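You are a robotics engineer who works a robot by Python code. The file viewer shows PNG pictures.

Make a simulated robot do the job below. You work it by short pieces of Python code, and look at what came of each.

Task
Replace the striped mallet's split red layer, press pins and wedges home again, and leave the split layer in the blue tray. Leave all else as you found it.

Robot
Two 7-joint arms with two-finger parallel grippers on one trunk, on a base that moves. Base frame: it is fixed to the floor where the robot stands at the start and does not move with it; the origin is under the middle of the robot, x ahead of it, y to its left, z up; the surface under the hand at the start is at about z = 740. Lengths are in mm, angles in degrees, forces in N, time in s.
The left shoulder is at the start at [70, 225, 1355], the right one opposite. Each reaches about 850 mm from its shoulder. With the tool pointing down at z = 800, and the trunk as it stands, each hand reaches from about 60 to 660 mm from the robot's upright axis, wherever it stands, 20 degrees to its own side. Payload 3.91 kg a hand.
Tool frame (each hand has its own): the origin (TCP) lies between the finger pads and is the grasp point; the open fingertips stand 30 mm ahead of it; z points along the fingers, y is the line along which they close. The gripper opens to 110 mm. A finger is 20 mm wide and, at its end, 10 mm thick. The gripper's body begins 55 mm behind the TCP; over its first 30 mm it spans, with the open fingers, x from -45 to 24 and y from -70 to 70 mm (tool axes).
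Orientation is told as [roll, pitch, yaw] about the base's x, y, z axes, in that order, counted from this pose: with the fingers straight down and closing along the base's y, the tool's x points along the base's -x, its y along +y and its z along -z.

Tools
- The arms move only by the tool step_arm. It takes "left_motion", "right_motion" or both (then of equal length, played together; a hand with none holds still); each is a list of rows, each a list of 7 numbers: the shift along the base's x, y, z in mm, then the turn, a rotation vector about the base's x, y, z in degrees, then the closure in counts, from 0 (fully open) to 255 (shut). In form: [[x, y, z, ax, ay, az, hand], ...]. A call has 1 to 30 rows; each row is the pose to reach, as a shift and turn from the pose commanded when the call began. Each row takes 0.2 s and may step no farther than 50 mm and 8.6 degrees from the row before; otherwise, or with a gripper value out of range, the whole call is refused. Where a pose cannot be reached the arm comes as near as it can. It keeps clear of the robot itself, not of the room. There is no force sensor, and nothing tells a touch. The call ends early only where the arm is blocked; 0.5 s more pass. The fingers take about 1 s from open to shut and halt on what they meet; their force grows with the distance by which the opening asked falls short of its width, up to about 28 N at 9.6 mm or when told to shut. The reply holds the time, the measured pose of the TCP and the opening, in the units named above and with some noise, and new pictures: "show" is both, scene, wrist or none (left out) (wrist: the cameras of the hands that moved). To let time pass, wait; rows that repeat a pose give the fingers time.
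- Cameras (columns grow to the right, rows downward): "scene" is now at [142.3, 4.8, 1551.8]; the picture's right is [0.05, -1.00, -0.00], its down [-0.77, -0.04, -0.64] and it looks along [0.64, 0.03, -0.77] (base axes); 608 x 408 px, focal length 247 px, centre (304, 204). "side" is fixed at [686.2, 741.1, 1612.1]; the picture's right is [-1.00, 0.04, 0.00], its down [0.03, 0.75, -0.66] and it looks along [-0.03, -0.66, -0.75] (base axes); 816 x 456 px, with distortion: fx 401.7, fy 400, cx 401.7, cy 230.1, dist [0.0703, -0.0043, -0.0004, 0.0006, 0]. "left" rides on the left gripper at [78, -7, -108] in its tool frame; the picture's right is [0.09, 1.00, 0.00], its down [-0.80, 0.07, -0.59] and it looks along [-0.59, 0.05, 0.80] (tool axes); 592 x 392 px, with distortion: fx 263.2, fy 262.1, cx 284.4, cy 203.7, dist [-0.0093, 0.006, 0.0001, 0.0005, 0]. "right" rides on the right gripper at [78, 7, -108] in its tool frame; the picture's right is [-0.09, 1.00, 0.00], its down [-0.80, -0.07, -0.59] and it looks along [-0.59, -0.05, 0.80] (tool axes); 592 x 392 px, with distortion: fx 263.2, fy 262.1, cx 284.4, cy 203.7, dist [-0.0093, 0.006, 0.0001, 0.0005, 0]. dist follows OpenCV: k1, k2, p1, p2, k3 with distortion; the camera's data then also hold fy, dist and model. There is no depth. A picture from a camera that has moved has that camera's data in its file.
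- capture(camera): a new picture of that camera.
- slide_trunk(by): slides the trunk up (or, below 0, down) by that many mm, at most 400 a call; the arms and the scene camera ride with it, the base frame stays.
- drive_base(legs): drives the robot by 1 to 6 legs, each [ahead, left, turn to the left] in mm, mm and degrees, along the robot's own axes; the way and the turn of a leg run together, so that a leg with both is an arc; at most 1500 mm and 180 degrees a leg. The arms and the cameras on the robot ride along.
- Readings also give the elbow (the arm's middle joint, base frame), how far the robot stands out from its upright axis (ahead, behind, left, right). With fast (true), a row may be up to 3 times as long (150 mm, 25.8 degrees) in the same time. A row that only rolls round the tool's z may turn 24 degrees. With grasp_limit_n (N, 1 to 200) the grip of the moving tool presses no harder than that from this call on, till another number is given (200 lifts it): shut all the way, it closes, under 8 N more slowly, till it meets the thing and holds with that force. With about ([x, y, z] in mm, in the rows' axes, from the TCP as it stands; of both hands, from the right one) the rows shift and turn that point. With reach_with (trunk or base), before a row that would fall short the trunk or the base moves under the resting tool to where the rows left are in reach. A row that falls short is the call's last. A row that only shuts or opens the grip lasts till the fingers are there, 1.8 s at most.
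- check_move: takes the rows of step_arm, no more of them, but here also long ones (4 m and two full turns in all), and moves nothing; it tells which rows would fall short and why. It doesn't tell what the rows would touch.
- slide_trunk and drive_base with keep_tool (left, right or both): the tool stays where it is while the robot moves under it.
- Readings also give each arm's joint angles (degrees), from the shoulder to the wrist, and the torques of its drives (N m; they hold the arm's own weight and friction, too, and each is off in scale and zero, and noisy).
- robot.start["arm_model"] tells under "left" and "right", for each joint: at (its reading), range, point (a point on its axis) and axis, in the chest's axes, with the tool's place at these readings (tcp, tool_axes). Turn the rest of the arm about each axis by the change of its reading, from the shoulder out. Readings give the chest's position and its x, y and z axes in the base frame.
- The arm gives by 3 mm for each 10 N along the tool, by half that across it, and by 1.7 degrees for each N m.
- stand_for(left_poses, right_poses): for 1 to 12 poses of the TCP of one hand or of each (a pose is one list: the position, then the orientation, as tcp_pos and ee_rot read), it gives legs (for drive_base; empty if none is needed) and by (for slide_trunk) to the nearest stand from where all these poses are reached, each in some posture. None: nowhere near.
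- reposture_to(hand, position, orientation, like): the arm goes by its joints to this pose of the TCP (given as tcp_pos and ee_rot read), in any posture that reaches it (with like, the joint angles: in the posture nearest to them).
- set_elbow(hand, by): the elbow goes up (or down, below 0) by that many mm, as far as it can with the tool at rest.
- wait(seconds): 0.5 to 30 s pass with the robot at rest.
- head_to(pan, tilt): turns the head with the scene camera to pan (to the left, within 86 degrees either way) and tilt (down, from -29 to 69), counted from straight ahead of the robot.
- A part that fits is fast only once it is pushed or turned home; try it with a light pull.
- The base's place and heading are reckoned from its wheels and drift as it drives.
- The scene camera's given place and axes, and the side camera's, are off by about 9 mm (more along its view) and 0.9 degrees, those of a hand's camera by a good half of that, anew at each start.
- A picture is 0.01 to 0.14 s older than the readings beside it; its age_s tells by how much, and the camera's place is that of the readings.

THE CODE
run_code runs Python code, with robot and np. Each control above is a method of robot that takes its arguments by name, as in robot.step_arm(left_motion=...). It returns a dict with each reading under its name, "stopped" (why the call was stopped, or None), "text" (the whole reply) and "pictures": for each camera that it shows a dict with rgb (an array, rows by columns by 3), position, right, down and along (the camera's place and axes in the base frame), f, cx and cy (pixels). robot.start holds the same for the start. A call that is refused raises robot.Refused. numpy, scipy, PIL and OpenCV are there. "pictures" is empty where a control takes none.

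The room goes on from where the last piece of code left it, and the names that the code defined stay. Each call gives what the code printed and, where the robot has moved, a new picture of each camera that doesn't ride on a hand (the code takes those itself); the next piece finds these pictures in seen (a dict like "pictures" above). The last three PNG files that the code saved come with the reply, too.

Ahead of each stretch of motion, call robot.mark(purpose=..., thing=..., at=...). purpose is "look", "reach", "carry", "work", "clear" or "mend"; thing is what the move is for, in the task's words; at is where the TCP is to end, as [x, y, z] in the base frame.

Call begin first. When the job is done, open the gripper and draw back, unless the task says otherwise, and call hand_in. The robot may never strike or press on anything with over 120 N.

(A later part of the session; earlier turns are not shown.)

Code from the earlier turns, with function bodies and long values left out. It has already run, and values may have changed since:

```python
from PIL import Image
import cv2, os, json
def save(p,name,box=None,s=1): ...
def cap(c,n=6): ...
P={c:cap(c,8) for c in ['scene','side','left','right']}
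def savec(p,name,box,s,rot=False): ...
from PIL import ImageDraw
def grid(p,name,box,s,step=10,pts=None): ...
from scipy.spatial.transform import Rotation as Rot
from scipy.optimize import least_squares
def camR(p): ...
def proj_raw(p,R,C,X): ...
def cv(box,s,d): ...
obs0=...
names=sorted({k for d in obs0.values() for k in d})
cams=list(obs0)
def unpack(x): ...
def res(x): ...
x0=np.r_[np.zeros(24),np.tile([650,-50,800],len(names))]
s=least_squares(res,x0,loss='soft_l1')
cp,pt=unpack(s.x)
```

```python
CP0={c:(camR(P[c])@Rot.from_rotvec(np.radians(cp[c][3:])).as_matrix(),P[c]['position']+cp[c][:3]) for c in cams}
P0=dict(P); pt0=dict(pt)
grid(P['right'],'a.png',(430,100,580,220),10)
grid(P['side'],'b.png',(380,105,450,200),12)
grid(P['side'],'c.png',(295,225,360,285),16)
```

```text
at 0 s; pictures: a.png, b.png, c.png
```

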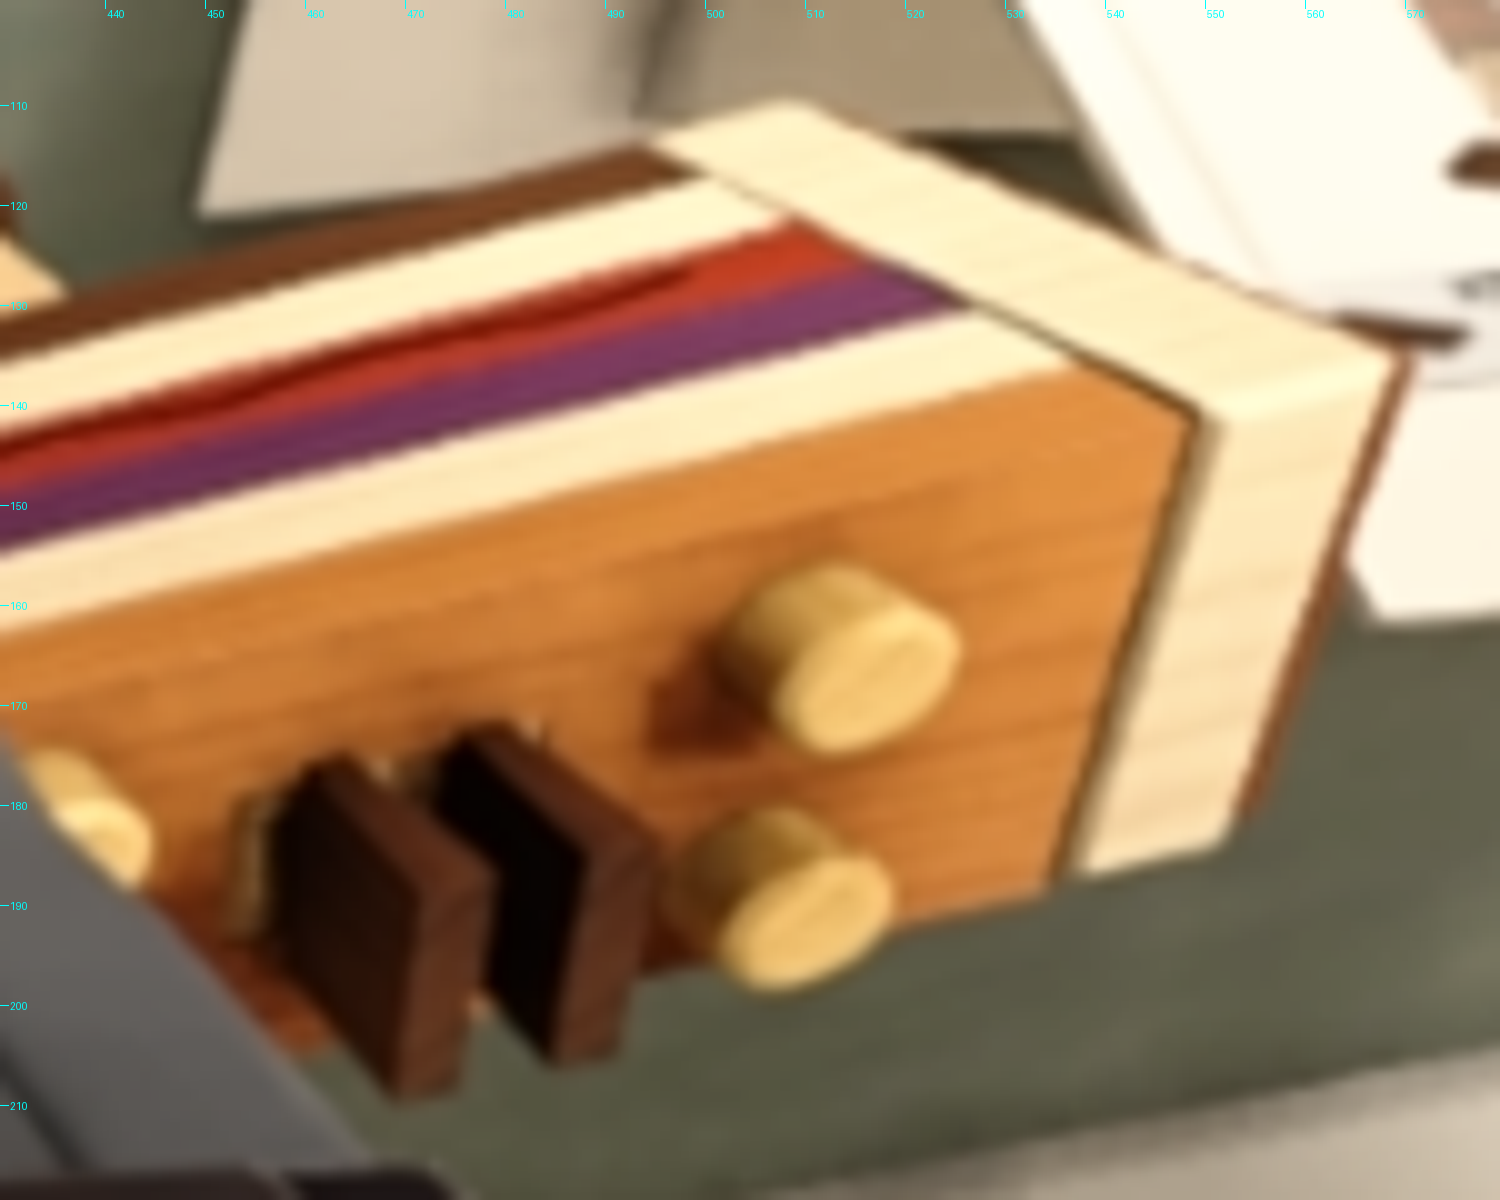

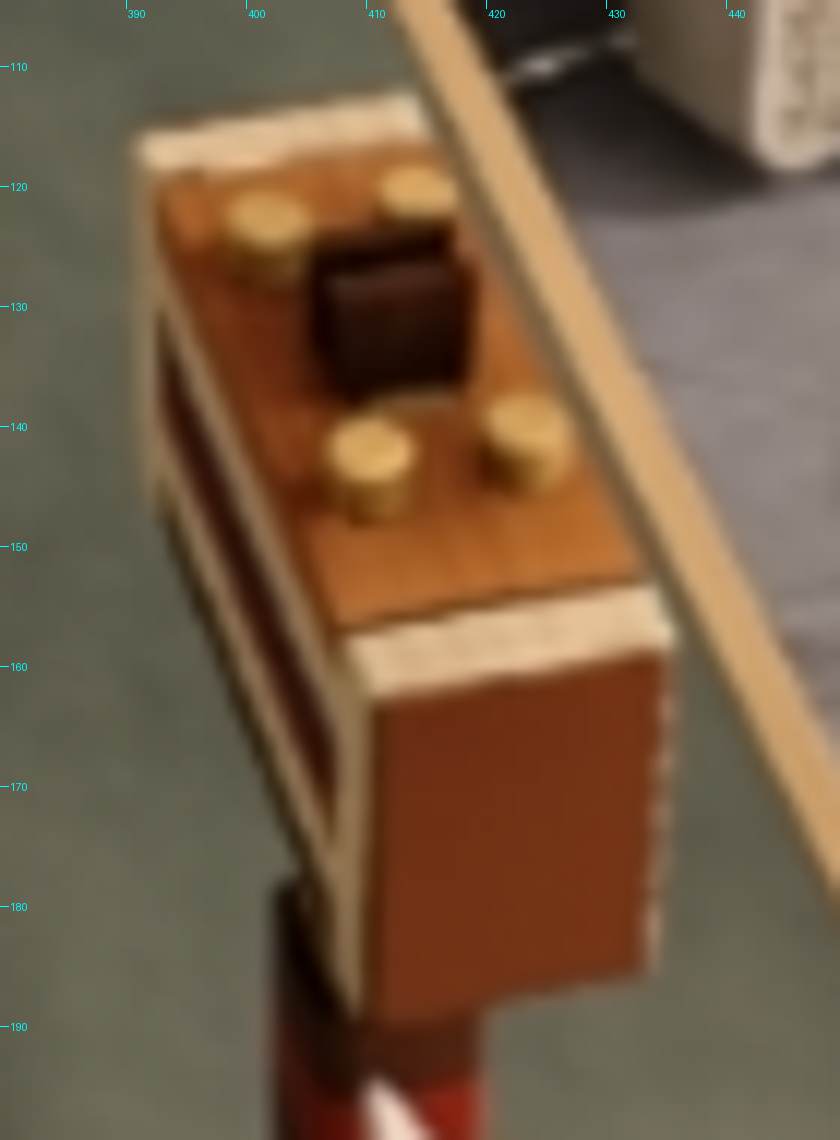

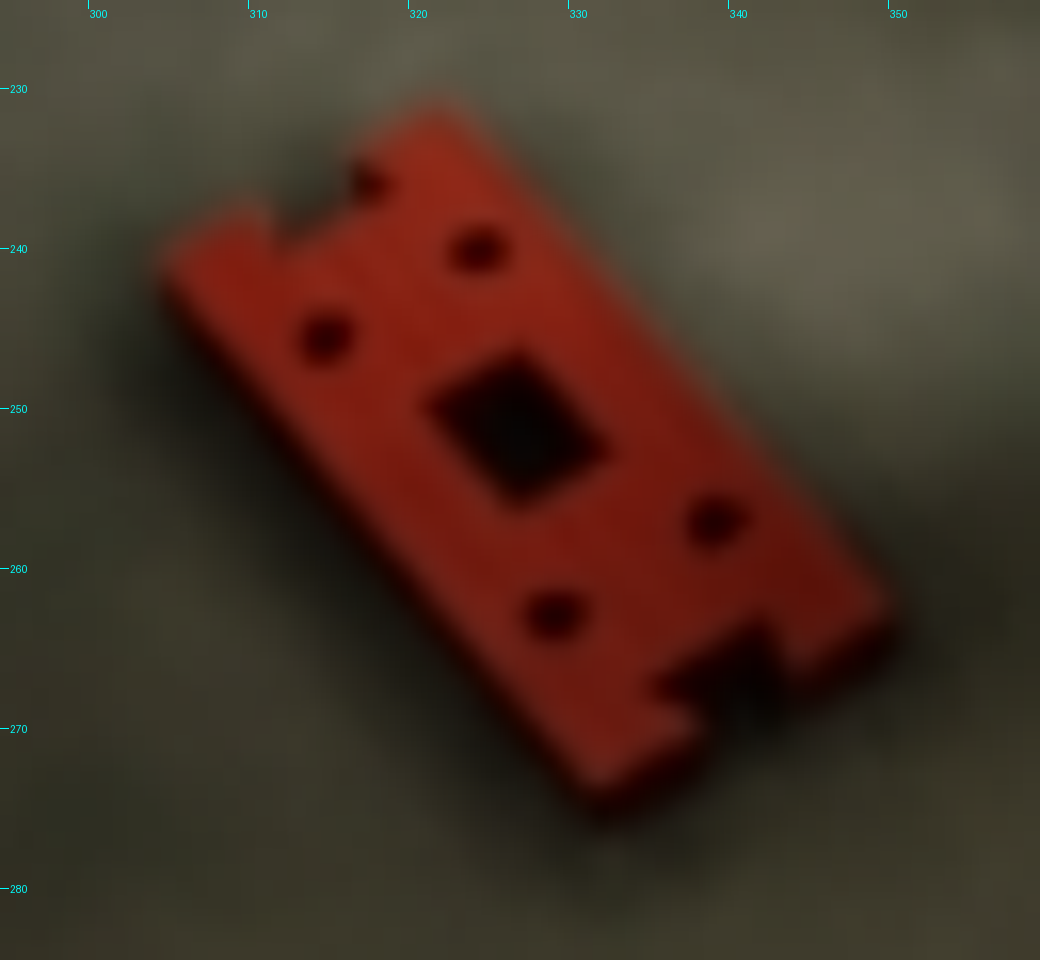

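```python
def ray(p,R,C,uv):
    K=np.array([[p['f'],0,p['cx']],[0,p.get('fy',p['f']),p['cy']],[0,0,1]])
    n=cv2.undistortPoints(np.array([[uv]],float),K,np.array(p.get('dist',np.zeros(5))))[0,0]
    d=R@np.array([n[0],n[1],1]); return np.array(C),d/np.linalg.norm(d)
def tri(rays):
    A=np.zeros((3,3));b=np.zeros(3)
    for C,d in rays:
        M=np.eye(3)-np.outer(d,d);A+=M;b+=M@C
    X=np.linalg.solve(A,b); return X,[round(float(np.linalg.norm(np.cross(X-C,d))),1) for C,d in rays]
def onz(r,z): C,d=r; return C+d*(z-C[2])/d[2]
def R0(c,box,s,X,Y): return ray(P0[c],*CP0[c],(box[0]+X/s,box[1]+Y/s))
yaw=np.radians(11.6); M0=np.array([625.3,-23.2,0]); A=np.array([np.cos(yaw),np.sin(yaw),0]);B=np.array([-np.sin(yaw),np.cos(yaw),0])
def tom(X): return np.array([(X-M0)@A,(X-M0)@B,X[2]])
rr=lambda X,Y:R0('right',(430,100),10,X,Y); sd=lambda X,Y:R0('side',(380,105),12,X,Y); sc=lambda X,Y:R0('scene',(275,155),10,X,Y); lf=lambda X,Y:R0('left',(0,75),6,X,Y)
for n,rs in dict(capL_near_top_out=[rr(1400,355),sd(678,645),sc(185,425)],capL_far_top_out=[rr(1222,848),sd(370,700),sc(165,268)],capL_near_bot_out=[rr(795,97),sd(655,975),sc(208,605),lf(905,412)],
   capL_near_bot_in=[rr(645,145),sc(270,597),lf(830,420)],capL_near_top_in=[rr(1205,408),sd(648,583),lf(665,590)],capR_near_top_out=[sd(420,92),sc(828,340)],capR_far_top_out=[sd(135,135),sc(770,198)],
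   wL_top=[rr(603,950),sd(400,275),sc(463,220),lf(338,802)],wR_top=[rr(445,990),sd(382,240),sc(515,215)]).items():
    X,e=tri(rs);print(n,tom(X),e)
for n in ['pFL','pFR','pNL','pNR','cFL','cFR','cNL','cNR','h1','h2','h3','h4','s1','s2']: print(n,tom(pt0[n]))
def ona(r,a):
    C,d=r; t=(a-(C-M0)@A)/(d@A); return tom(C+t*d)
for q in [(645,145),(710,175),(797,215),(878,262),(975,305),(1075,362),(1198,412)]: print(q,ona(rr(*q),-28))
print('wedge top')
for q in [(590,850),(655,840),(620,1058),(555,1068),(425,895),(495,880),(460,1098),(395,1103)]: print(q,tom(onz(rr(*q),1073)))
print('pin top');
for q in [(778,715),(960,650),(835,755),(900,610)]: print(q,tom(onz(rr(*q),1061)))
print('red')
s2=lambda X,Y:R0('side',(295,225),16,X,Y)
for q in [(155,262),(442,92),(898,603),(598,793),(420,405),(520,345),(615,452),(518,515),(326,339),(478,250),(716,521),(555,615),(642,688),(765,615),(705,730),(790,680)]: print(q,onz(s2(*q),751.5))
print('tray')
s3=lambda X,Y:R0('side',(250,90),5,X,Y)
for a,b in [((102,218),(1450,238)),((303,188),(1450,238)),((352,388),(975,303)),((122,425),(885,100))]: 
    X,e=tri([s3(*a),sc(*b)]);print(X,e, onz(s3(*a),775))
```

```text
capL_near_top_out [ -28.87   89.3  1046.95] [1.2, 0.8, 1.5]
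capL_far_top_out [  29.5    89.06 1047.54] [1.0, 0.9, 0.4]
capL_near_bot_out [-29.59  87.32 965.29] [1.3, 1.3, 0.7, 0.7]
capL_near_bot_in [-29.7   68.94 966.99] [1.5, 1.5, 0.2]
capL_near_top_in [ -28.51   71.51 1048.35] [0.5, 0.4, 0.2]
capR_near_top_out [ -30.05  -88.23 1050.25] [0.9, 0.9]
capR_far_top_out [  28.94  -88.14 1049.46] [0.1, 0.1]
wL_top [  -0.07    7.11 1077.26] [1.5, 1.3, 4.5, 3.8]
wR_top [   2.2    -6.1  1076.27] [1.9, 1.7, 3.1]
pFL [  15.63   36.73 1060.32]
pFR [  14.71  -36.55 1061.24]
pNL [ -14.94   36.71 1060.97]
pNR [ -15.21  -36.92 1061.42]
cFL [ 47.27  63.75 750.56]
cFR [ 47.64 -62.72 750.66]
cNL [-47.76  62.55 749.85]
cNR [-47.75 -63.31 749.02]
h1 [ 100.05 -139.05  771.72]
h2 [ 100.41 -178.89  771.17]
h3 [ 100.56 -218.83  771.63]
h4 [ 100.72 -258.54  771.61]
s1 [ 100.21 -293.14  772.3 ]
s2 [ 100.68 -328.9   772.09]
(645, 145) [-28.    69.7  966.93]
(710, 175) [-28.    70.04 978.36]
(797, 215) [-28.    70.47 992.63]
(878, 262) [ -28.     69.55 1007.01]
(975, 305) [ -28.     70.2  1020.32]
(1075, 362) [ -28.     69.27 1035.28]
(1198, 412) [ -28.     70.53 1048.75]
wedge top
(590, 850) [ -11.07    5.51 1073.  ]
(655, 840) [ -10.53   11.36 1073.  ]
(620, 1058) [  17.51   12.38 1073.  ]
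(555, 1068) [  17.01    6.17 1073.  ]
(425, 895) [  -9.98   -9.22 1073.  ]
(495, 880) [  -9.93   -2.86 1073.  ]
(460, 1098) [  18.47   -2.72 1073.  ]
(395, 1103) [  17.25   -9.13 1073.  ]
pin top
(778, 715) [ -12.62   29.16 1061.  ]
(960, 650) [ -15.55   44.63 1061.  ]
(835, 755) [  -5.94   35.49 1061.  ]
(900, 610) [ -22.04   38.11 1061.  ]
red
(155, 262) [919.01  32.41 751.5 ]
(442, 92) [873.16  -3.68 751.5 ]
(898, 603) [790.21 111.5  751.5 ]
(598, 793) [836.93 146.63 751.5 ]
(420, 405) [871.54  65.97 751.5 ]
(520, 345) [855.71  53.91 751.5 ]
(615, 452) [838.34  77.7  751.5 ]
(518, 515) [853.56  90.06 751.5 ]
(326, 339) [888.49  50.88 751.5 ]
(478, 250) [864.3   32.62 751.5 ]
(716, 521) [820.81  93.05 751.5 ]
(555, 615) [846.11 110.94 751.5 ]
(642, 688) [831.1  126.37 751.5 ]
(765, 615) [811.86 112.78 751.5 ]
(705, 730) [820.49 135.24 751.5 ]
(790, 680) [807.23 126.07 751.5 ]
tray
[1101.03 -540.19  667.45] [28.5, 28.5] [1076.38 -430.76  775.  ]
[ 942.16 -449.91  782.73] [0.5, 0.5] [ 944.17 -460.29  775.  ]
[ 893.19 -239.47  781.97] [0.5, 0.5] [ 894.52 -247.04  775.  ]
[1030.56 -215.12  776.62] [1.1, 1.1] [1032.1  -218.34  775.  ]
at 0 s; pictures: none, as the robot has not moved
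```

```python
grid(P0['scene'],'a.png',(0,130,608,408),2.5,20)
grid(P0['side'],'b.png',(230,60,700,456),3,20)
```

```text
at 0 s; pictures: a.png, b.png
```

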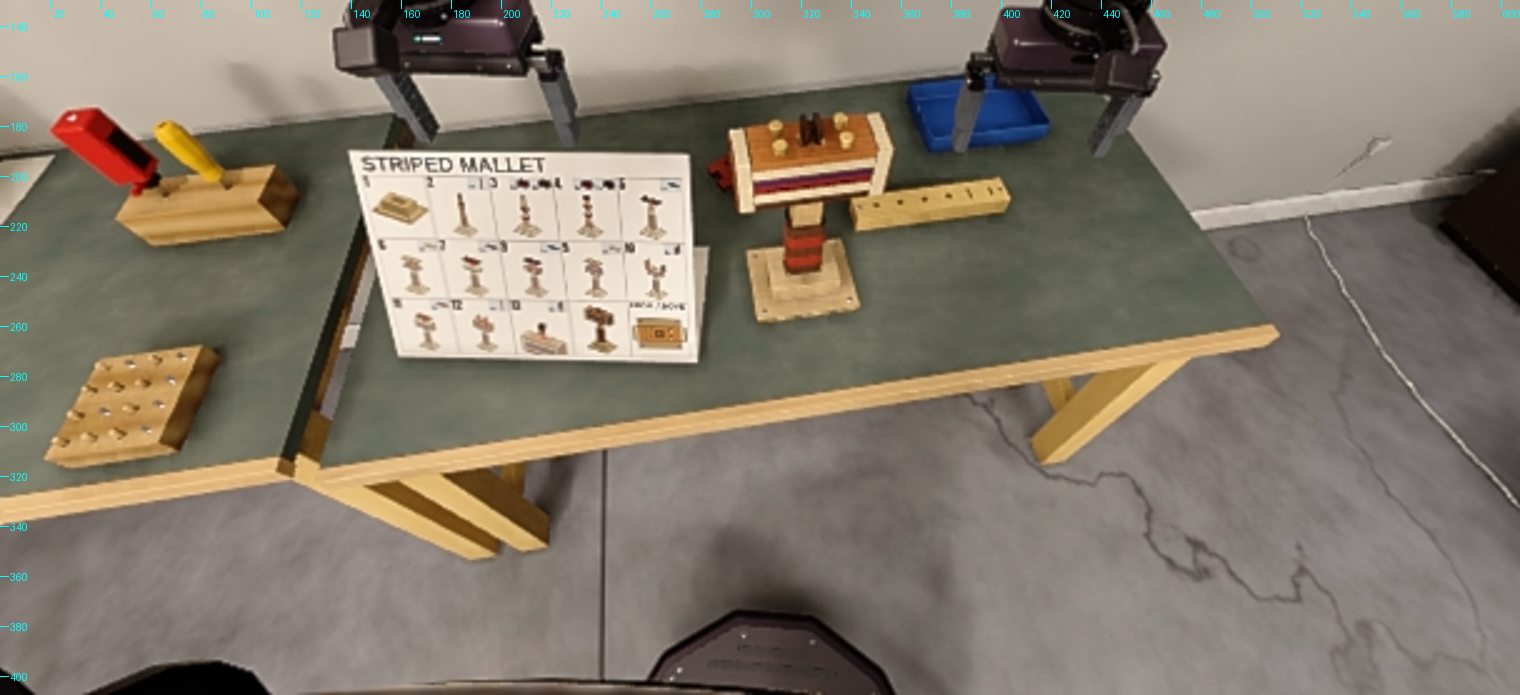

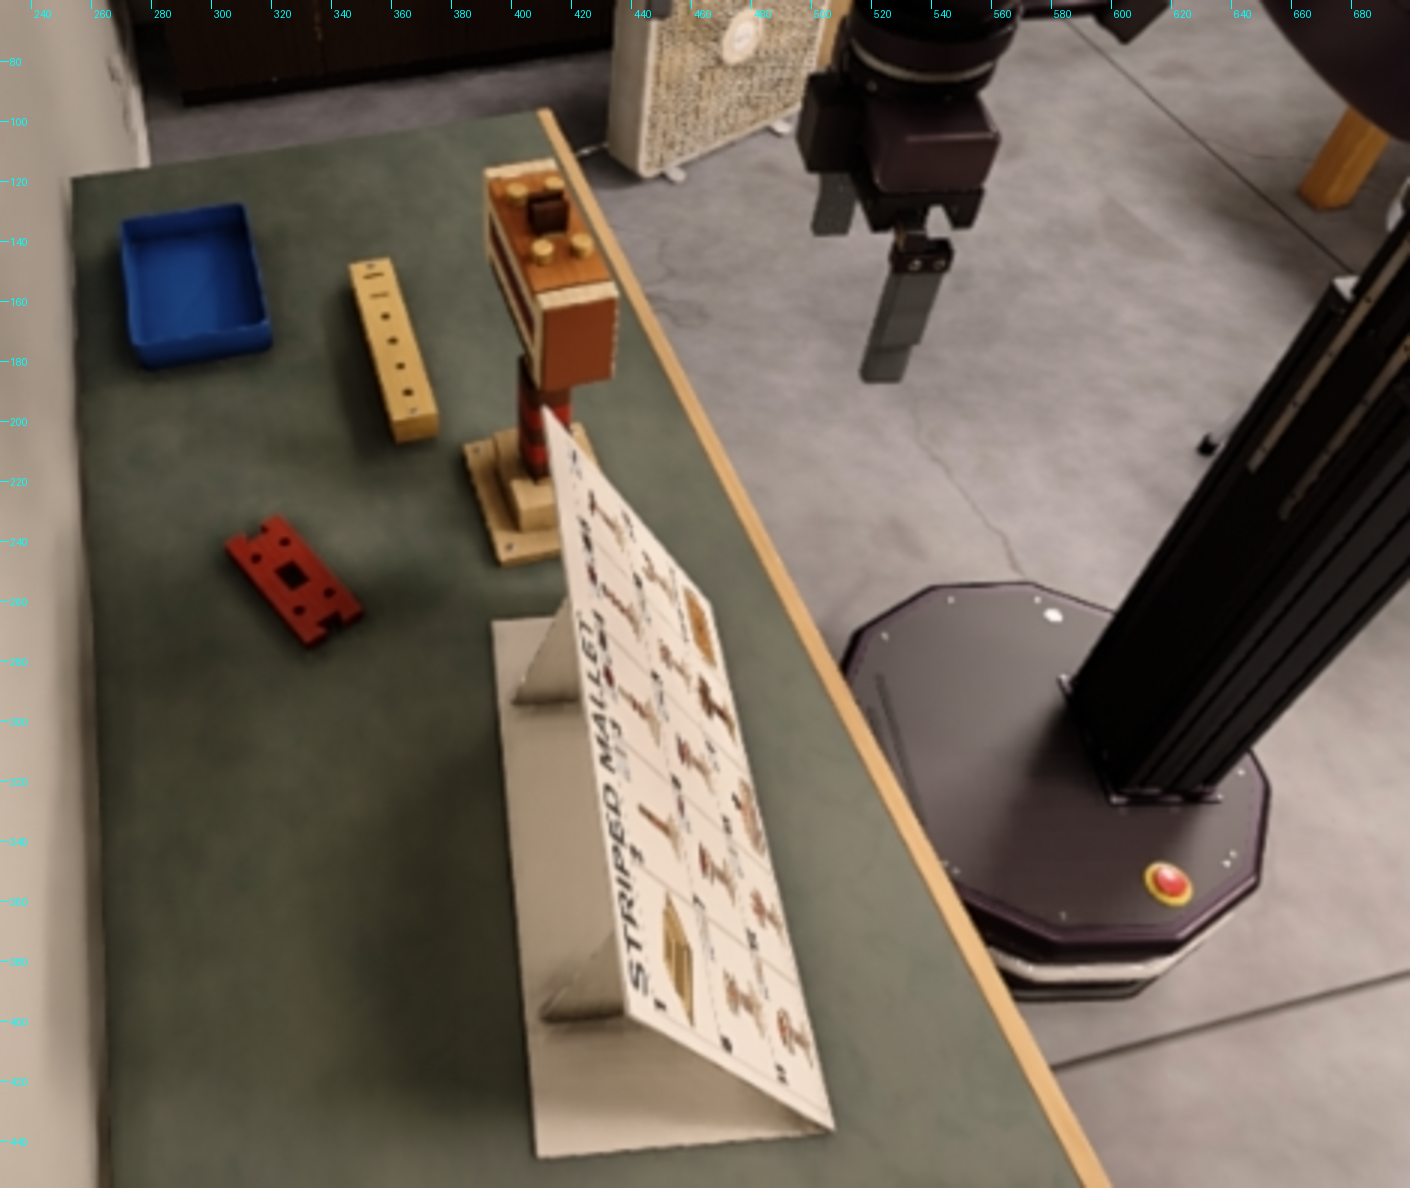

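```python
sc2=lambda X,Y:R0('scene',(0,130),2.5,X,Y); sd2=lambda X,Y:R0('side',(230,60),3,X,Y)
for q in [(320,482),(800,412),(1280,335),(400,357),(697,362),(1100,92)]: print('table',tom(onz(sc2(*q),739)))
for q in [(550,110),(1110,1187),(72,180),(112,1180),(492,622),(538,1157),(835,1130)]: print('table s',tom(onz(sd2(*q),739)))
for q in [(1045,465),(1062,460),(525,552),(548,545)]: print('leg',tom(onz(sc2(*q),0)))
for a,b in [((689,155),(542,405)),((349,150),(628,1015))]:
    X,e=tri([sc2(*a),sd2(*b)]);print('card top',tom(X),e)
for X in [[942,-450,782],[893,-239,782],[1031,-215,777],[1076,-431,775]]: print('tray',tom(np.array(X,float)))
for q in [(1070,700),(1112,797),(1220,797)]: print('col',onz(sd2(*q),290))
def fm(a,b,z): return M0+a*A+b*B+np.array([0,0,z])
Y=11.6
rp=[list(fm(0,10,1200))+[0,0,Y+90],list(fm(0,85,1060))+[0,0,Y+90],list(fm(100,-329,810))+[0,0,Y+90],list(fm(100,-139,860))+[0,0,Y],list(fm(15,37,1180))+[0,0,Y],list(fm(290,-370,790))+[0,0,Y+90],list(fm(-60,-200,770))+[0,0,Y+90]]
red=[855,71,770,0,0,35.7+90]
print(robot.stand_for(right_poses=rp))
print(robot.stand_for(right_poses=rp+[red]))
print(robot.stand_for(right_poses=rp,left_poses=[[855,71,770,0,0,35.7-90],list(fm(0,0,1100))+[0,0,Y-90]]))
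```

```text
table [-193.9  638.5  739. ]
table [-194.31   36.43  739.  ]
table [-185.15 -649.14  739.  ]
table [-38.04 577.72 739.  ]
table [-105.98  165.1   739.  ]
table [ 327.62 -645.92  739.  ]
table s [-190.75 -650.53  739.  ]
table s [-190.77  648.73  739.  ]
table s [ 419.07 -640.16  739.  ]
table s [416.67 490.24 739.  ]
table s [ 81.27 133.08 739.  ]
table s [152.96 547.97 739.  ]
table s [-38.33 579.95 739.  ]
leg [-146.28 -583.96    0.  ]
leg [-141.37 -628.3     0.  ]
leg [-155.78  617.5     0.  ]
leg [-149.17  568.26    0.  ]
card top [  41.04  138.64 1001.21] [1.0, 1.0]
card top [113.7  555.66 999.88] [0.3, 0.3]
tray [ 224.41 -481.76  782.  ]
tray [ 218.84 -265.22  782.  ]
tray [ 358.85 -269.46  777.  ]
tray [ 359.49 -490.1   775.  ]
col [-46.33 -39.47 290.  ]
col [-47.3   92.94 290.  ]
col [-170.23   97.15  290.  ]
{'stopped': None, 'text': 'legs: [[375.0, -75.0, 0.0], [0.0, 0.0, 15.0]]\nby: -100.0', 'legs': [[375.0, -75.0, 0.0], [0.0, 0.0, 15.0]], 'by': -100.0, 'pictures': {}}
{'stopped': None, 'text': 'legs: [[375.0, -75.0, 0.0], [0.0, 0.0, 30.0]]\nby: -100.0', 'legs': [[375.0, -75.0, 0.0], [0.0, 0.0, 30.0]], 'by': -100.0, 'pictures': {}}
{'stopped': None, 'text': 'legs: [[375.0, -75.0, 0.0]]\nby: -100.0', 'legs': [[375.0, -75.0, 0.0]], 'by': -100.0, 'pictures': {}}
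at 0 s; pictures: scene, side
```

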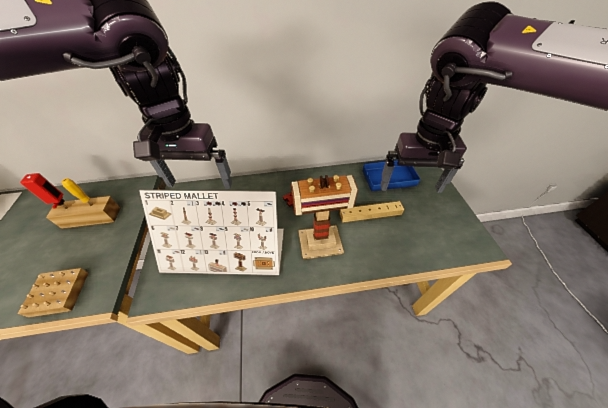

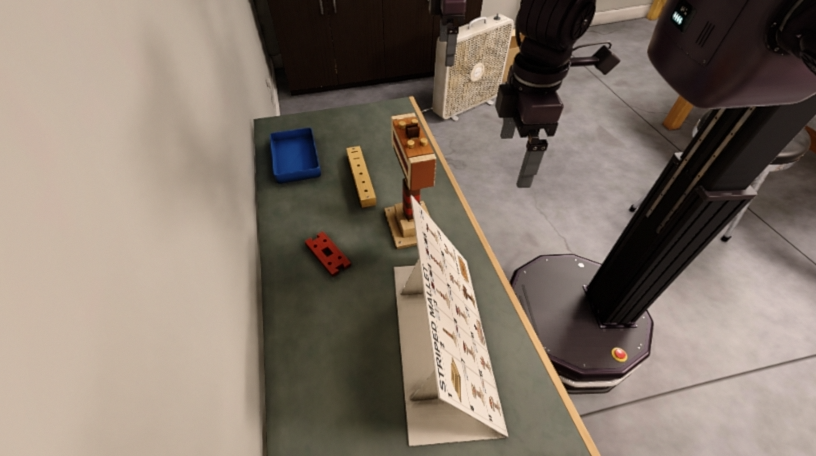

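```python
AM=robot.start['arm_model']
R_DOWN=np.diag([-1.,1,-1])
def rpy2R(e): return Rot.from_euler('xyz',e,degrees=True).as_matrix()@R_DOWN
def R2rpy(R): return Rot.from_matrix(R@R_DOWN.T).as_euler('xyz',degrees=True)
def rod(ax,t):
    K=np.array([[0,-ax[2],ax[1]],[ax[2],0,-ax[0]],[-ax[1],ax[0],0]]);return np.eye(3)+np.sin(t)*K+(1-np.cos(t))*K@K
def fk(h,q,full=False):
    m=AM[h];R=np.eye(3);t=np.zeros(3);pts=[];axs=[]
    for i in range(7):
        ax=np.array(m['axis'][i]);ax=ax/np.linalg.norm(ax);p=np.array(m['point'][i])
        pts.append(R@p+t);axs.append(R@ax)
        Ri=rod(ax,np.radians(q[i]-m['at'][i])); t=R@(p-Ri@p)+t; R=R@Ri
    T=R@np.array(m['tcp'])+t; Rt=R@np.array(m['tool_axes']).T
    return (T,Rt,np.array(pts),np.array(axs)) if full else (T,Rt)
def ik(h,p,R,q0,wmid=0.02):
    rg=np.array(AM[h]['range']);mid=rg.mean(1);half=(rg[:,1]-rg[:,0])/2
    def f(q):
        T,Rt=fk(h,q); return np.r_[T-p,Rot.from_matrix(Rt@R.T).as_rotvec()*200,2*((q-mid)/half)**5,wmid*(q-q0)*.1]
    s=least_squares(f,np.clip(q0,rg[:,0]+.1,rg[:,1]-.1),bounds=(rg[:,0],rg[:,1]),max_nfev=60)
    return s.x,np.linalg.norm(s.fun[:6])
def test(h,ba,bb,hd,zc,poses):
    Rb=rod([0,0,1],np.radians(Y+hd)); c=fm(ba,bb,zc)
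    for nm,(a,b,z,yw) in poses.items():
        p=Rb.T@(fm(a,b,z)-c); R=Rb.T@rpy2R([0,0,Y+yw])
        q0=np.array(AM[h]['at']); q0[6]-= (yw-hd)*(1 if h=='right' else -1)
        q,e=ik(h,p,R,q0); T,Rt,pts,_=fk(h,q,True)
        print(f'{nm:8s} err {e:5.1f}',np.round(q),'elbow',np.round(tom(Rb@pts[3]+c)),'j5',np.round(tom(Rb@pts[4]+c)))
poses=dict(wup=(0,10,1170,90),capL=(0,85,1060,90),capLup=(0,85,1140,90),s2=(100,-335,820,90),h1=(100,-139,860,0),h4=(100,-259,860,0),pin=(15,37,1180,0),pin2=(-15,37,1080,0),tray=(290,-375,785,90),park=(-60,-200,770,90),park2=(-60,-400,770,90),red=(244,46,770,114))
for st in [(-300,-50,0,1220),(-290,-20,10,1200)]:
    print(st); test('right',*st,poses)
    test('left',*st,dict(red=(244,46,770,-66),top=(0,0,1100,-90),top2=(0,0,1020,-90)))
```

```text
(-300, -50, 0, 1220)
wup      err   0.0 [ 147.    6. -100.  110.  -63.   52.  111.] elbow [ -69. -289. 1470.] j5 [ -55.  -11. 1406.]
capL     err   0.0 [ 132.  -11. -102.  101.  -60.   36.  117.] elbow [ -16. -201. 1412.] j5 [ -40.   65. 1310.]
capLup   err   0.0 [ 143.   -8. -100.   98.  -61.   49.  114.] elbow [ -57. -214. 1454.] j5 [ -52.   62. 1379.]
s2       err   0.0 [  85.   61. -111.  108.  -66.  -10.   45.] elbow [ -75. -529. 1200.] j5 [ 109. -344. 1084.]
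h1       err   0.0 [  91.   28. -111.  107.  -71.   -4.  168.] elbow [  37. -400. 1221.] j5 [ 106. -140. 1125.]
h4       err   0.0 [  94.   50. -115.  113.  -69.   -6.  152.] elbow [ -28. -492. 1228.] j5 [ 106. -262. 1125.]
pin      err  39.8 [ 143.   -7. -100.   86.  -84.   58.  172.] elbow [ -55. -218. 1453.] j5 [ -13.   63. 1424.]
pin2     err  74.6 [123.  -7. -97.  92. -84.  43. 172.] elbow [  13. -218. 1379.] j5 [  12.   64. 1338.]
tray     err   0.0 [  79.   30. -111.   45.  -65.   11.   20.] elbow [  28. -407. 1164.] j5 [ 285. -362. 1049.]
park     err   0.0 [  68.   45. -114.  126.  -66.  -35.   77.] elbow [ -29. -474. 1130.] j5 [ -19. -210. 1022.]
park2    err   0.0 [ 33.  89. -79. 124. -51. -24.  26.] elbow [-219. -575. 1202.] j5 [ -46. -428. 1028.]
red      err  12.6 [  79.  -23. -134.   32.  -55.   25.   43.] elbow [  27. -145. 1156.] j5 [ 202.   43. 1029.]
red      err   0.0 [  79.   12. -112.   59.  -64.    3.   73.] elbow [  54.  221. 1158.] j5 [ 241.   44. 1035.]
top      err   0.0 [ 140.   26. -106.  131.  -64.   39.  108.] elbow [ -55.  287. 1433.] j5 [ -45.   14. 1348.]
top2     err   0.0 [ 128.   22. -110.  133.  -62.   23.  110.] elbow [  -9.  271. 1393.] j5 [ -28.   10. 1279.]
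(-290, -20, 10, 1200)
wup      err   0.0 [ 151.   22. -101.  121.  -67.   55.  116.] elbow [ -34. -297. 1450.] j5 [ -55.  -17. 1403.]
capL     err   0.0 [ 135.    5. -103.  116.  -60.   37.  125.] elbow [  24. -201. 1411.] j5 [ -37.   59. 1310.]
capLup   err   0.0 [ 145.    7. -100.  111.  -63.   50.  121.] elbow [ -15. -220. 1446.] j5 [ -49.   56. 1378.]
s2       err   0.0 [ 73.  85. -97. 117. -69. -12.  39.] elbow [ -96. -517. 1186.] j5 [ 110. -347. 1083.]
h1       err   0.1 [  97.   49. -114.  122.  -71.   -6.  171.] elbow [  56. -406. 1217.] j5 [ 108. -140. 1125.]
h4       err   0.0 [  99.   74. -117.  124.  -74.   -8.  148.] elbow [ -41. -493. 1207.] j5 [ 109. -265. 1124.]
pin      err  54.7 [ 151.    5. -108.   98.  -84.   66.  172.] elbow [ -41. -213. 1462.] j5 [  -9.   69. 1424.]
pin2     err  97.3 [ 129.    9. -101.  104.  -84.   50.  172.] elbow [  48. -215. 1386.] j5 [  26.   66. 1341.]
tray     err   0.0 [  82.   55. -109.   64.  -65.    7.   21.] elbow [  35. -430. 1168.] j5 [ 287. -367. 1050.]
park     err   0.0 [  53.   69. -101.  137.  -65.  -41.   70.] elbow [ -43. -482. 1121.] j5 [ -14. -217. 1017.]
park2    err   0.0 [ 34. 109. -93. 129. -34. -17.  20.] elbow [-182. -525. 1264.] j5 [ -52. -421. 1032.]
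red      err   0.0 [  82.    3. -114.   56.  -65.    6.   43.] elbow [ 103. -175. 1150.] j5 [ 237.   49. 1035.]
red      err   0.0 [  80.   -8. -113.   44.  -67.    8.   70.] elbow [  28.  203. 1140.] j5 [ 236.   39. 1034.]
top      err   0.0 [ 141.   11. -100.  120.  -61.   43.  105.] elbow [ -86.  284. 1431.] j5 [ -49.   14. 1345.]
top2     err   0.0 [ 131.    7. -105.  123.  -59.   29.  108.] elbow [ -43.  271. 1394.] j5 [ -35.   11. 1276.]
at 0 s; pictures: none, as the robot has not moved
```

```python
poses=dict(wup=(0,10,1170,90),capL=(0,85,1060,90),capLup=(0,85,1140,90),s2=(100,-335,820,90),h1=(100,-139,860,180),h4=(100,-259,860,180),pin=(15,37,1180,180),pin2=(-15,37,1080,180),pin3=(-15,-37,1080,150),tray=(290,-375,785,90),park=(-10,-220,770,90),park2=(-10,-420,820,90),red=(244,46,770,114))
for st in [(-310,-20,12,1250),(-320,-20,12,1230)]:
    print(st); test('right',*st,poses)
for i in range(5):
    r=robot.capture(camera='right');p=r['pictures']['right'];print(p['position'],p['along']*1000,p['right']*1000)
print(r.keys(), r['text'])
```

```text
(-310, -20, 12, 1250)
wup      err   0.0 [ 145.   23. -105.  125.  -65.   46.  117.] elbow [ -18. -290. 1481.] j5 [ -48.  -15. 1412.]
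capL     err   0.0 [ 128.    6. -108.  116.  -60.   28.  123.] elbow [  36. -187. 1432.] j5 [ -30.   65. 1316.]
capLup   err   0.0 [ 139.    8. -105.  114.  -62.   42.  122.] elbow [  -1. -210. 1474.] j5 [ -42.   59. 1386.]
s2       err   0.0 [ 60.  82. -92. 109. -62. -13.  35.] elbow [ -87. -504. 1220.] j5 [ 110. -349. 1083.]
h1       err   0.0 [  89.   49. -116.  115.  -66.  -11.  -15.] elbow [  48. -395. 1240.] j5 [ 114. -143. 1124.]
h4       err   0.0 [  83.   74. -109.  117.  -68.  -13.  -37.] elbow [ -43. -482. 1232.] j5 [ 113. -269. 1123.]
pin      err   0.0 [ 146.   18. -107.  117.  -64.   48.   25.] elbow [ -21. -263. 1489.] j5 [ -35.   14. 1421.]
pin2     err   0.0 [ 133.   15. -107.  126.  -60.   30.   36.] elbow [  27. -238. 1447.] j5 [ -45.   15. 1335.]
pin3     err   0.0 [ 134.   30. -108.  138.  -65.   29.   61.] elbow [  21. -316. 1433.] j5 [ -46.  -56. 1336.]
tray     err   0.0 [  72.   50. -103.   51.  -62.    7.   16.] elbow [  36. -399. 1182.] j5 [ 287. -366. 1049.]
park     err   0.0 [ 43.  70. -90. 121. -57. -35.  53.] elbow [ -63. -479. 1162.] j5 [  24. -246. 1022.]
park2    err   0.0 [ 35. 105. -85. 120. -41. -10.  23.] elbow [-170. -522. 1299.] j5 [  -5. -433. 1084.]
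red      err   0.0 [  72.    0. -108.   40.  -65.    2.   31.] elbow [  74. -150. 1154.] j5 [ 242.   47. 1035.]
(-320, -20, 12, 1230)
wup      err   0.0 [ 148.   23. -106.  122.  -66.   49.  114.] elbow [ -39. -292. 1469.] j5 [ -52.  -13. 1409.]
capL     err   0.0 [ 131.    7. -108.  114.  -60.   32.  121.] elbow [  18. -195. 1423.] j5 [ -34.   64. 1314.]
capLup   err   0.0 [ 142.    9. -106.  111.  -62.   45.  119.] elbow [ -20. -214. 1463.] j5 [ -46.   60. 1383.]
s2       err   0.0 [ 68.  82. -96. 109. -65. -11.  36.] elbow [ -96. -504. 1206.] j5 [ 109. -347. 1084.]
h1       err   0.0 [  94.   49. -117.  115.  -67.   -7.  -14.] elbow [  39. -394. 1238.] j5 [ 109. -141. 1124.]
h4       err   0.0 [  90.   73. -112.  117.  -70.  -10.  -36.] elbow [ -50. -481. 1223.] j5 [ 110. -267. 1124.]
pin      err   0.0 [ 148.   17. -108.  114.  -65.   51.   21.] elbow [ -42. -264. 1476.] j5 [ -39.   16. 1417.]
pin2     err   0.0 [ 135.   16. -107.  125.  -61.   34.   33.] elbow [   8. -246. 1436.] j5 [ -50.   14. 1332.]
pin3     err   0.0 [ 137.   31. -108.  136.  -65.   33.   58.] elbow [  -0. -323. 1423.] j5 [ -51.  -56. 1333.]
tray     err   0.0 [  75.   49. -106.   50.  -63.    9.   16.] elbow [  31. -396. 1173.] j5 [ 287. -363. 1049.]
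park     err   0.0 [ 51.  71. -94. 124. -60. -32.  56.] elbow [ -65. -479. 1156.] j5 [  23. -242. 1024.]
park2    err   0.0 [ 41. 106. -85. 121. -46.  -9.  23.] elbow [-190. -523. 1281.] j5 [  -5. -431. 1084.]
red      err   0.0 [  75.    0. -111.   41.  -66.    6.   33.] elbow [  68. -149. 1150.] j5 [ 238.   50. 1035.]
[ 460.1 -206.  1283.5] [ 590.7  -54.3 -805.1] [ 88.3 996.1  -2.4]
[ 460.1 -206.  1283.5] [ 590.7  -54.3 -805.1] [ 88.3 996.1  -2.4]
[ 460.1 -206.  1283.5] [ 590.7  -54.3 -805.1] [ 88.3 996.1  -2.4]
[ 460.1 -206.  1283.5] [ 590.7  -54.3 -805.1] [ 88.3 996.1  -2.4]
[ 460.1 -206.  1283.5] [ 590.7  -54.3 -805.1] [ 88.3 996.1  -2.4]
dict_keys(['stopped', 'text', 'taken', 'pictures']) taken
at 0 s; pictures: none, as the robot has not moved
```

```python
LOG=[]
def show(r,h='right'):
    print('t',r['clock'],'stop',r['stopped'],'| tcp',r[h+'_tcp_pos'],'rot',r[h+'_ee_rot'],'open',r[h+'_opening'])
robot.mark(purpose='reach',thing='striped mallet',at=[905,-82,1176])
r=robot.drive_base(legs=[[292,-170,23.7]])
print(r['text'])
r=robot.slide_trunk(by=-110,keep_tool='both')
print(r['text'])
LAST=r
V=[]
p=cap('right');save(p,'r.png',None,2)
```

```text
clock: 3.1
left_tcp_pos: [663.1, 306.1, 1219.0]
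left_ee_rot: [0.0, 0.3, 23.8]
left_opening: 110.0
left_joint angles: [130.6, 43.7, -120.6, 101.5, -83.8, 27.3, 141.4]
left_joint torques: [10.3, -3.59, 7.48, -3.28, -0.09, -0.03, -0.03]
left_elbow: [376.9, 377.9, 1497.1]
right_tcp_pos: [892.5, -85.0, 1175.8]
right_ee_rot: [0.1, 0.1, 23.8]
right_opening: 110.1
right_joint angles: [115.9, 35.9, -113.0, 87.3, -83.8, 20.9, 138.4]
right_joint torques: [18.58, -0.57, 7.33, -3.76, -0.17, -0.05, 0.09]
right_elbow: [744.7, -341.3, 1456.6]
trunk travel left (down, up): [-850.0, 90.0]
robot x, y, heading: [314.0, -108.5, 23.7]
stands out: [592.0, 265.0, 499.0, 465.0]
chest position: [321.3, -105.9, 1355.0]
chest axes: [[0.9149, 0.4037, -0.0053], [-0.4037, 0.9149, 0.0001], [0.0049, 0.0021, 1.0]]
head pan, tilt: [3.0, 49.8]
clock: 5.3
left_tcp_pos: [660.7, 305.2, 1220.2]
left_ee_rot: [0.0, 0.2, 23.8]
left_opening: 110.0
left_joint angles: [150.7, 31.5, -135.0, 93.4, -84.1, 47.7, 133.7]
left_joint torques: [9.02, -3.25, 5.43, -4.95, 0.01, -0.08, 0.02]
left_elbow: [359.0, 314.0, 1468.7]
right_tcp_pos: [893.2, -85.3, 1176.0]
right_ee_rot: [0.1, 0.0, 23.8]
right_opening: 110.1
right_joint angles: [135.9, 27.0, -127.6, 82.3, -83.9, 40.9, 133.8]
right_joint torques: [16.58, -0.77, 5.75, -5.66, 0.03, -0.06, 0.07]
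right_elbow: [700.4, -318.7, 1434.7]
trunk travel left (down, up): [-740.0, 200.0]
robot x, y, heading: [314.1, -108.6, 23.7]
stands out: [591.0, 265.0, 451.0, 428.0]
chest position: [318.7, -106.9, 1245.0]
chest axes: [[0.9148, 0.4038, -0.0042], [-0.4038, 0.9149, -0.0001], [0.0038, 0.0018, 1.0]]
head pan, tilt: [3.0, 49.8]
at 5 s; pictures: scene, side, r.png
```

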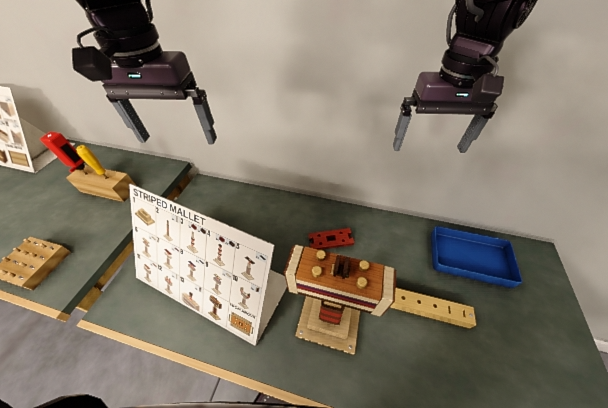

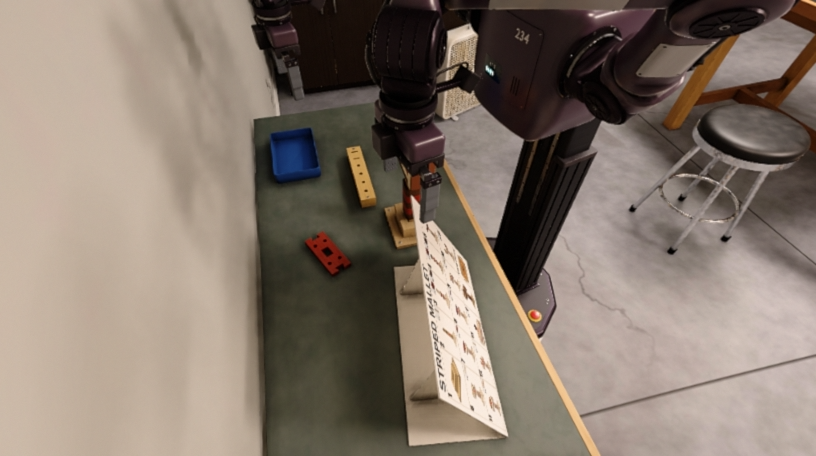

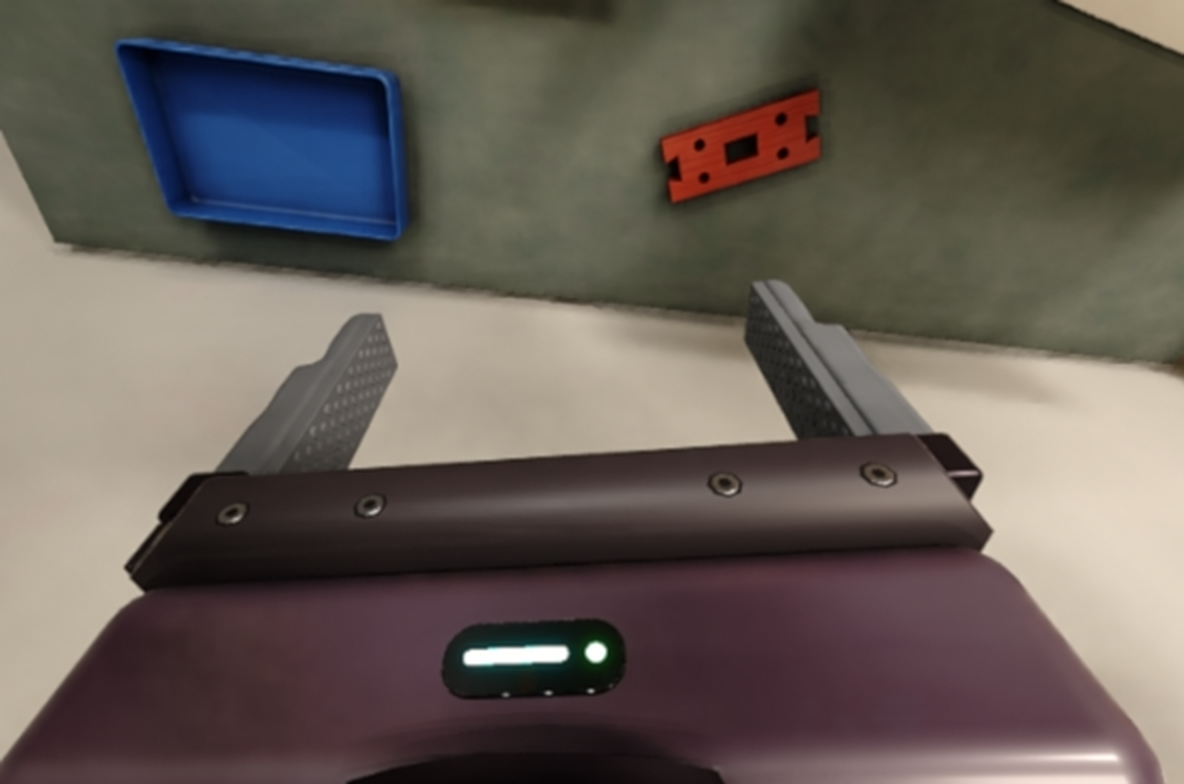

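```python
Pa={'right':p,'scene':cap('scene',8)}
def tool_pose(r,h='right'): return np.array(r[h+'_tcp_pos']),rpy2R(r[h+'_ee_rot'])
for r_,pp in [(robot.start,P0['right']),(LAST,p)]:
    T,Rt=tool_pose(r_); print(Rt.T@(pp['position']-T)); print((Rt.T@camR(pp)).round(4).tolist())
T,Rt=tool_pose(LAST)
pts=[[x,y,z] for x in(-10,10) for y in(-65,-55,55,65) for z in (30,)]
uv=proj_raw(p,camR(p),p['position'],T+np.array(pts)@Rt.T)-.5
grid(p,'a.png',(90,145,220,250),10,pts=uv)
grid(p,'b.png',(360,130,490,235),10,pts=uv)
grid(Pa['scene'],'c.png',(275,215,490,365),7)
```

```text
[  78.     5.3 -107.9]
[[-0.0883, -0.8021, -0.5907], [0.9961, -0.0697, -0.0543], [0.0024, -0.5932, 0.8051]]
[  79.05    8.05 -106.99]
[[-0.088, -0.8023, -0.5904], [0.9961, -0.0694, -0.0542], [0.0025, -0.5929, 0.8053]]
at 5 s; pictures: a.png, b.png, c.png
```

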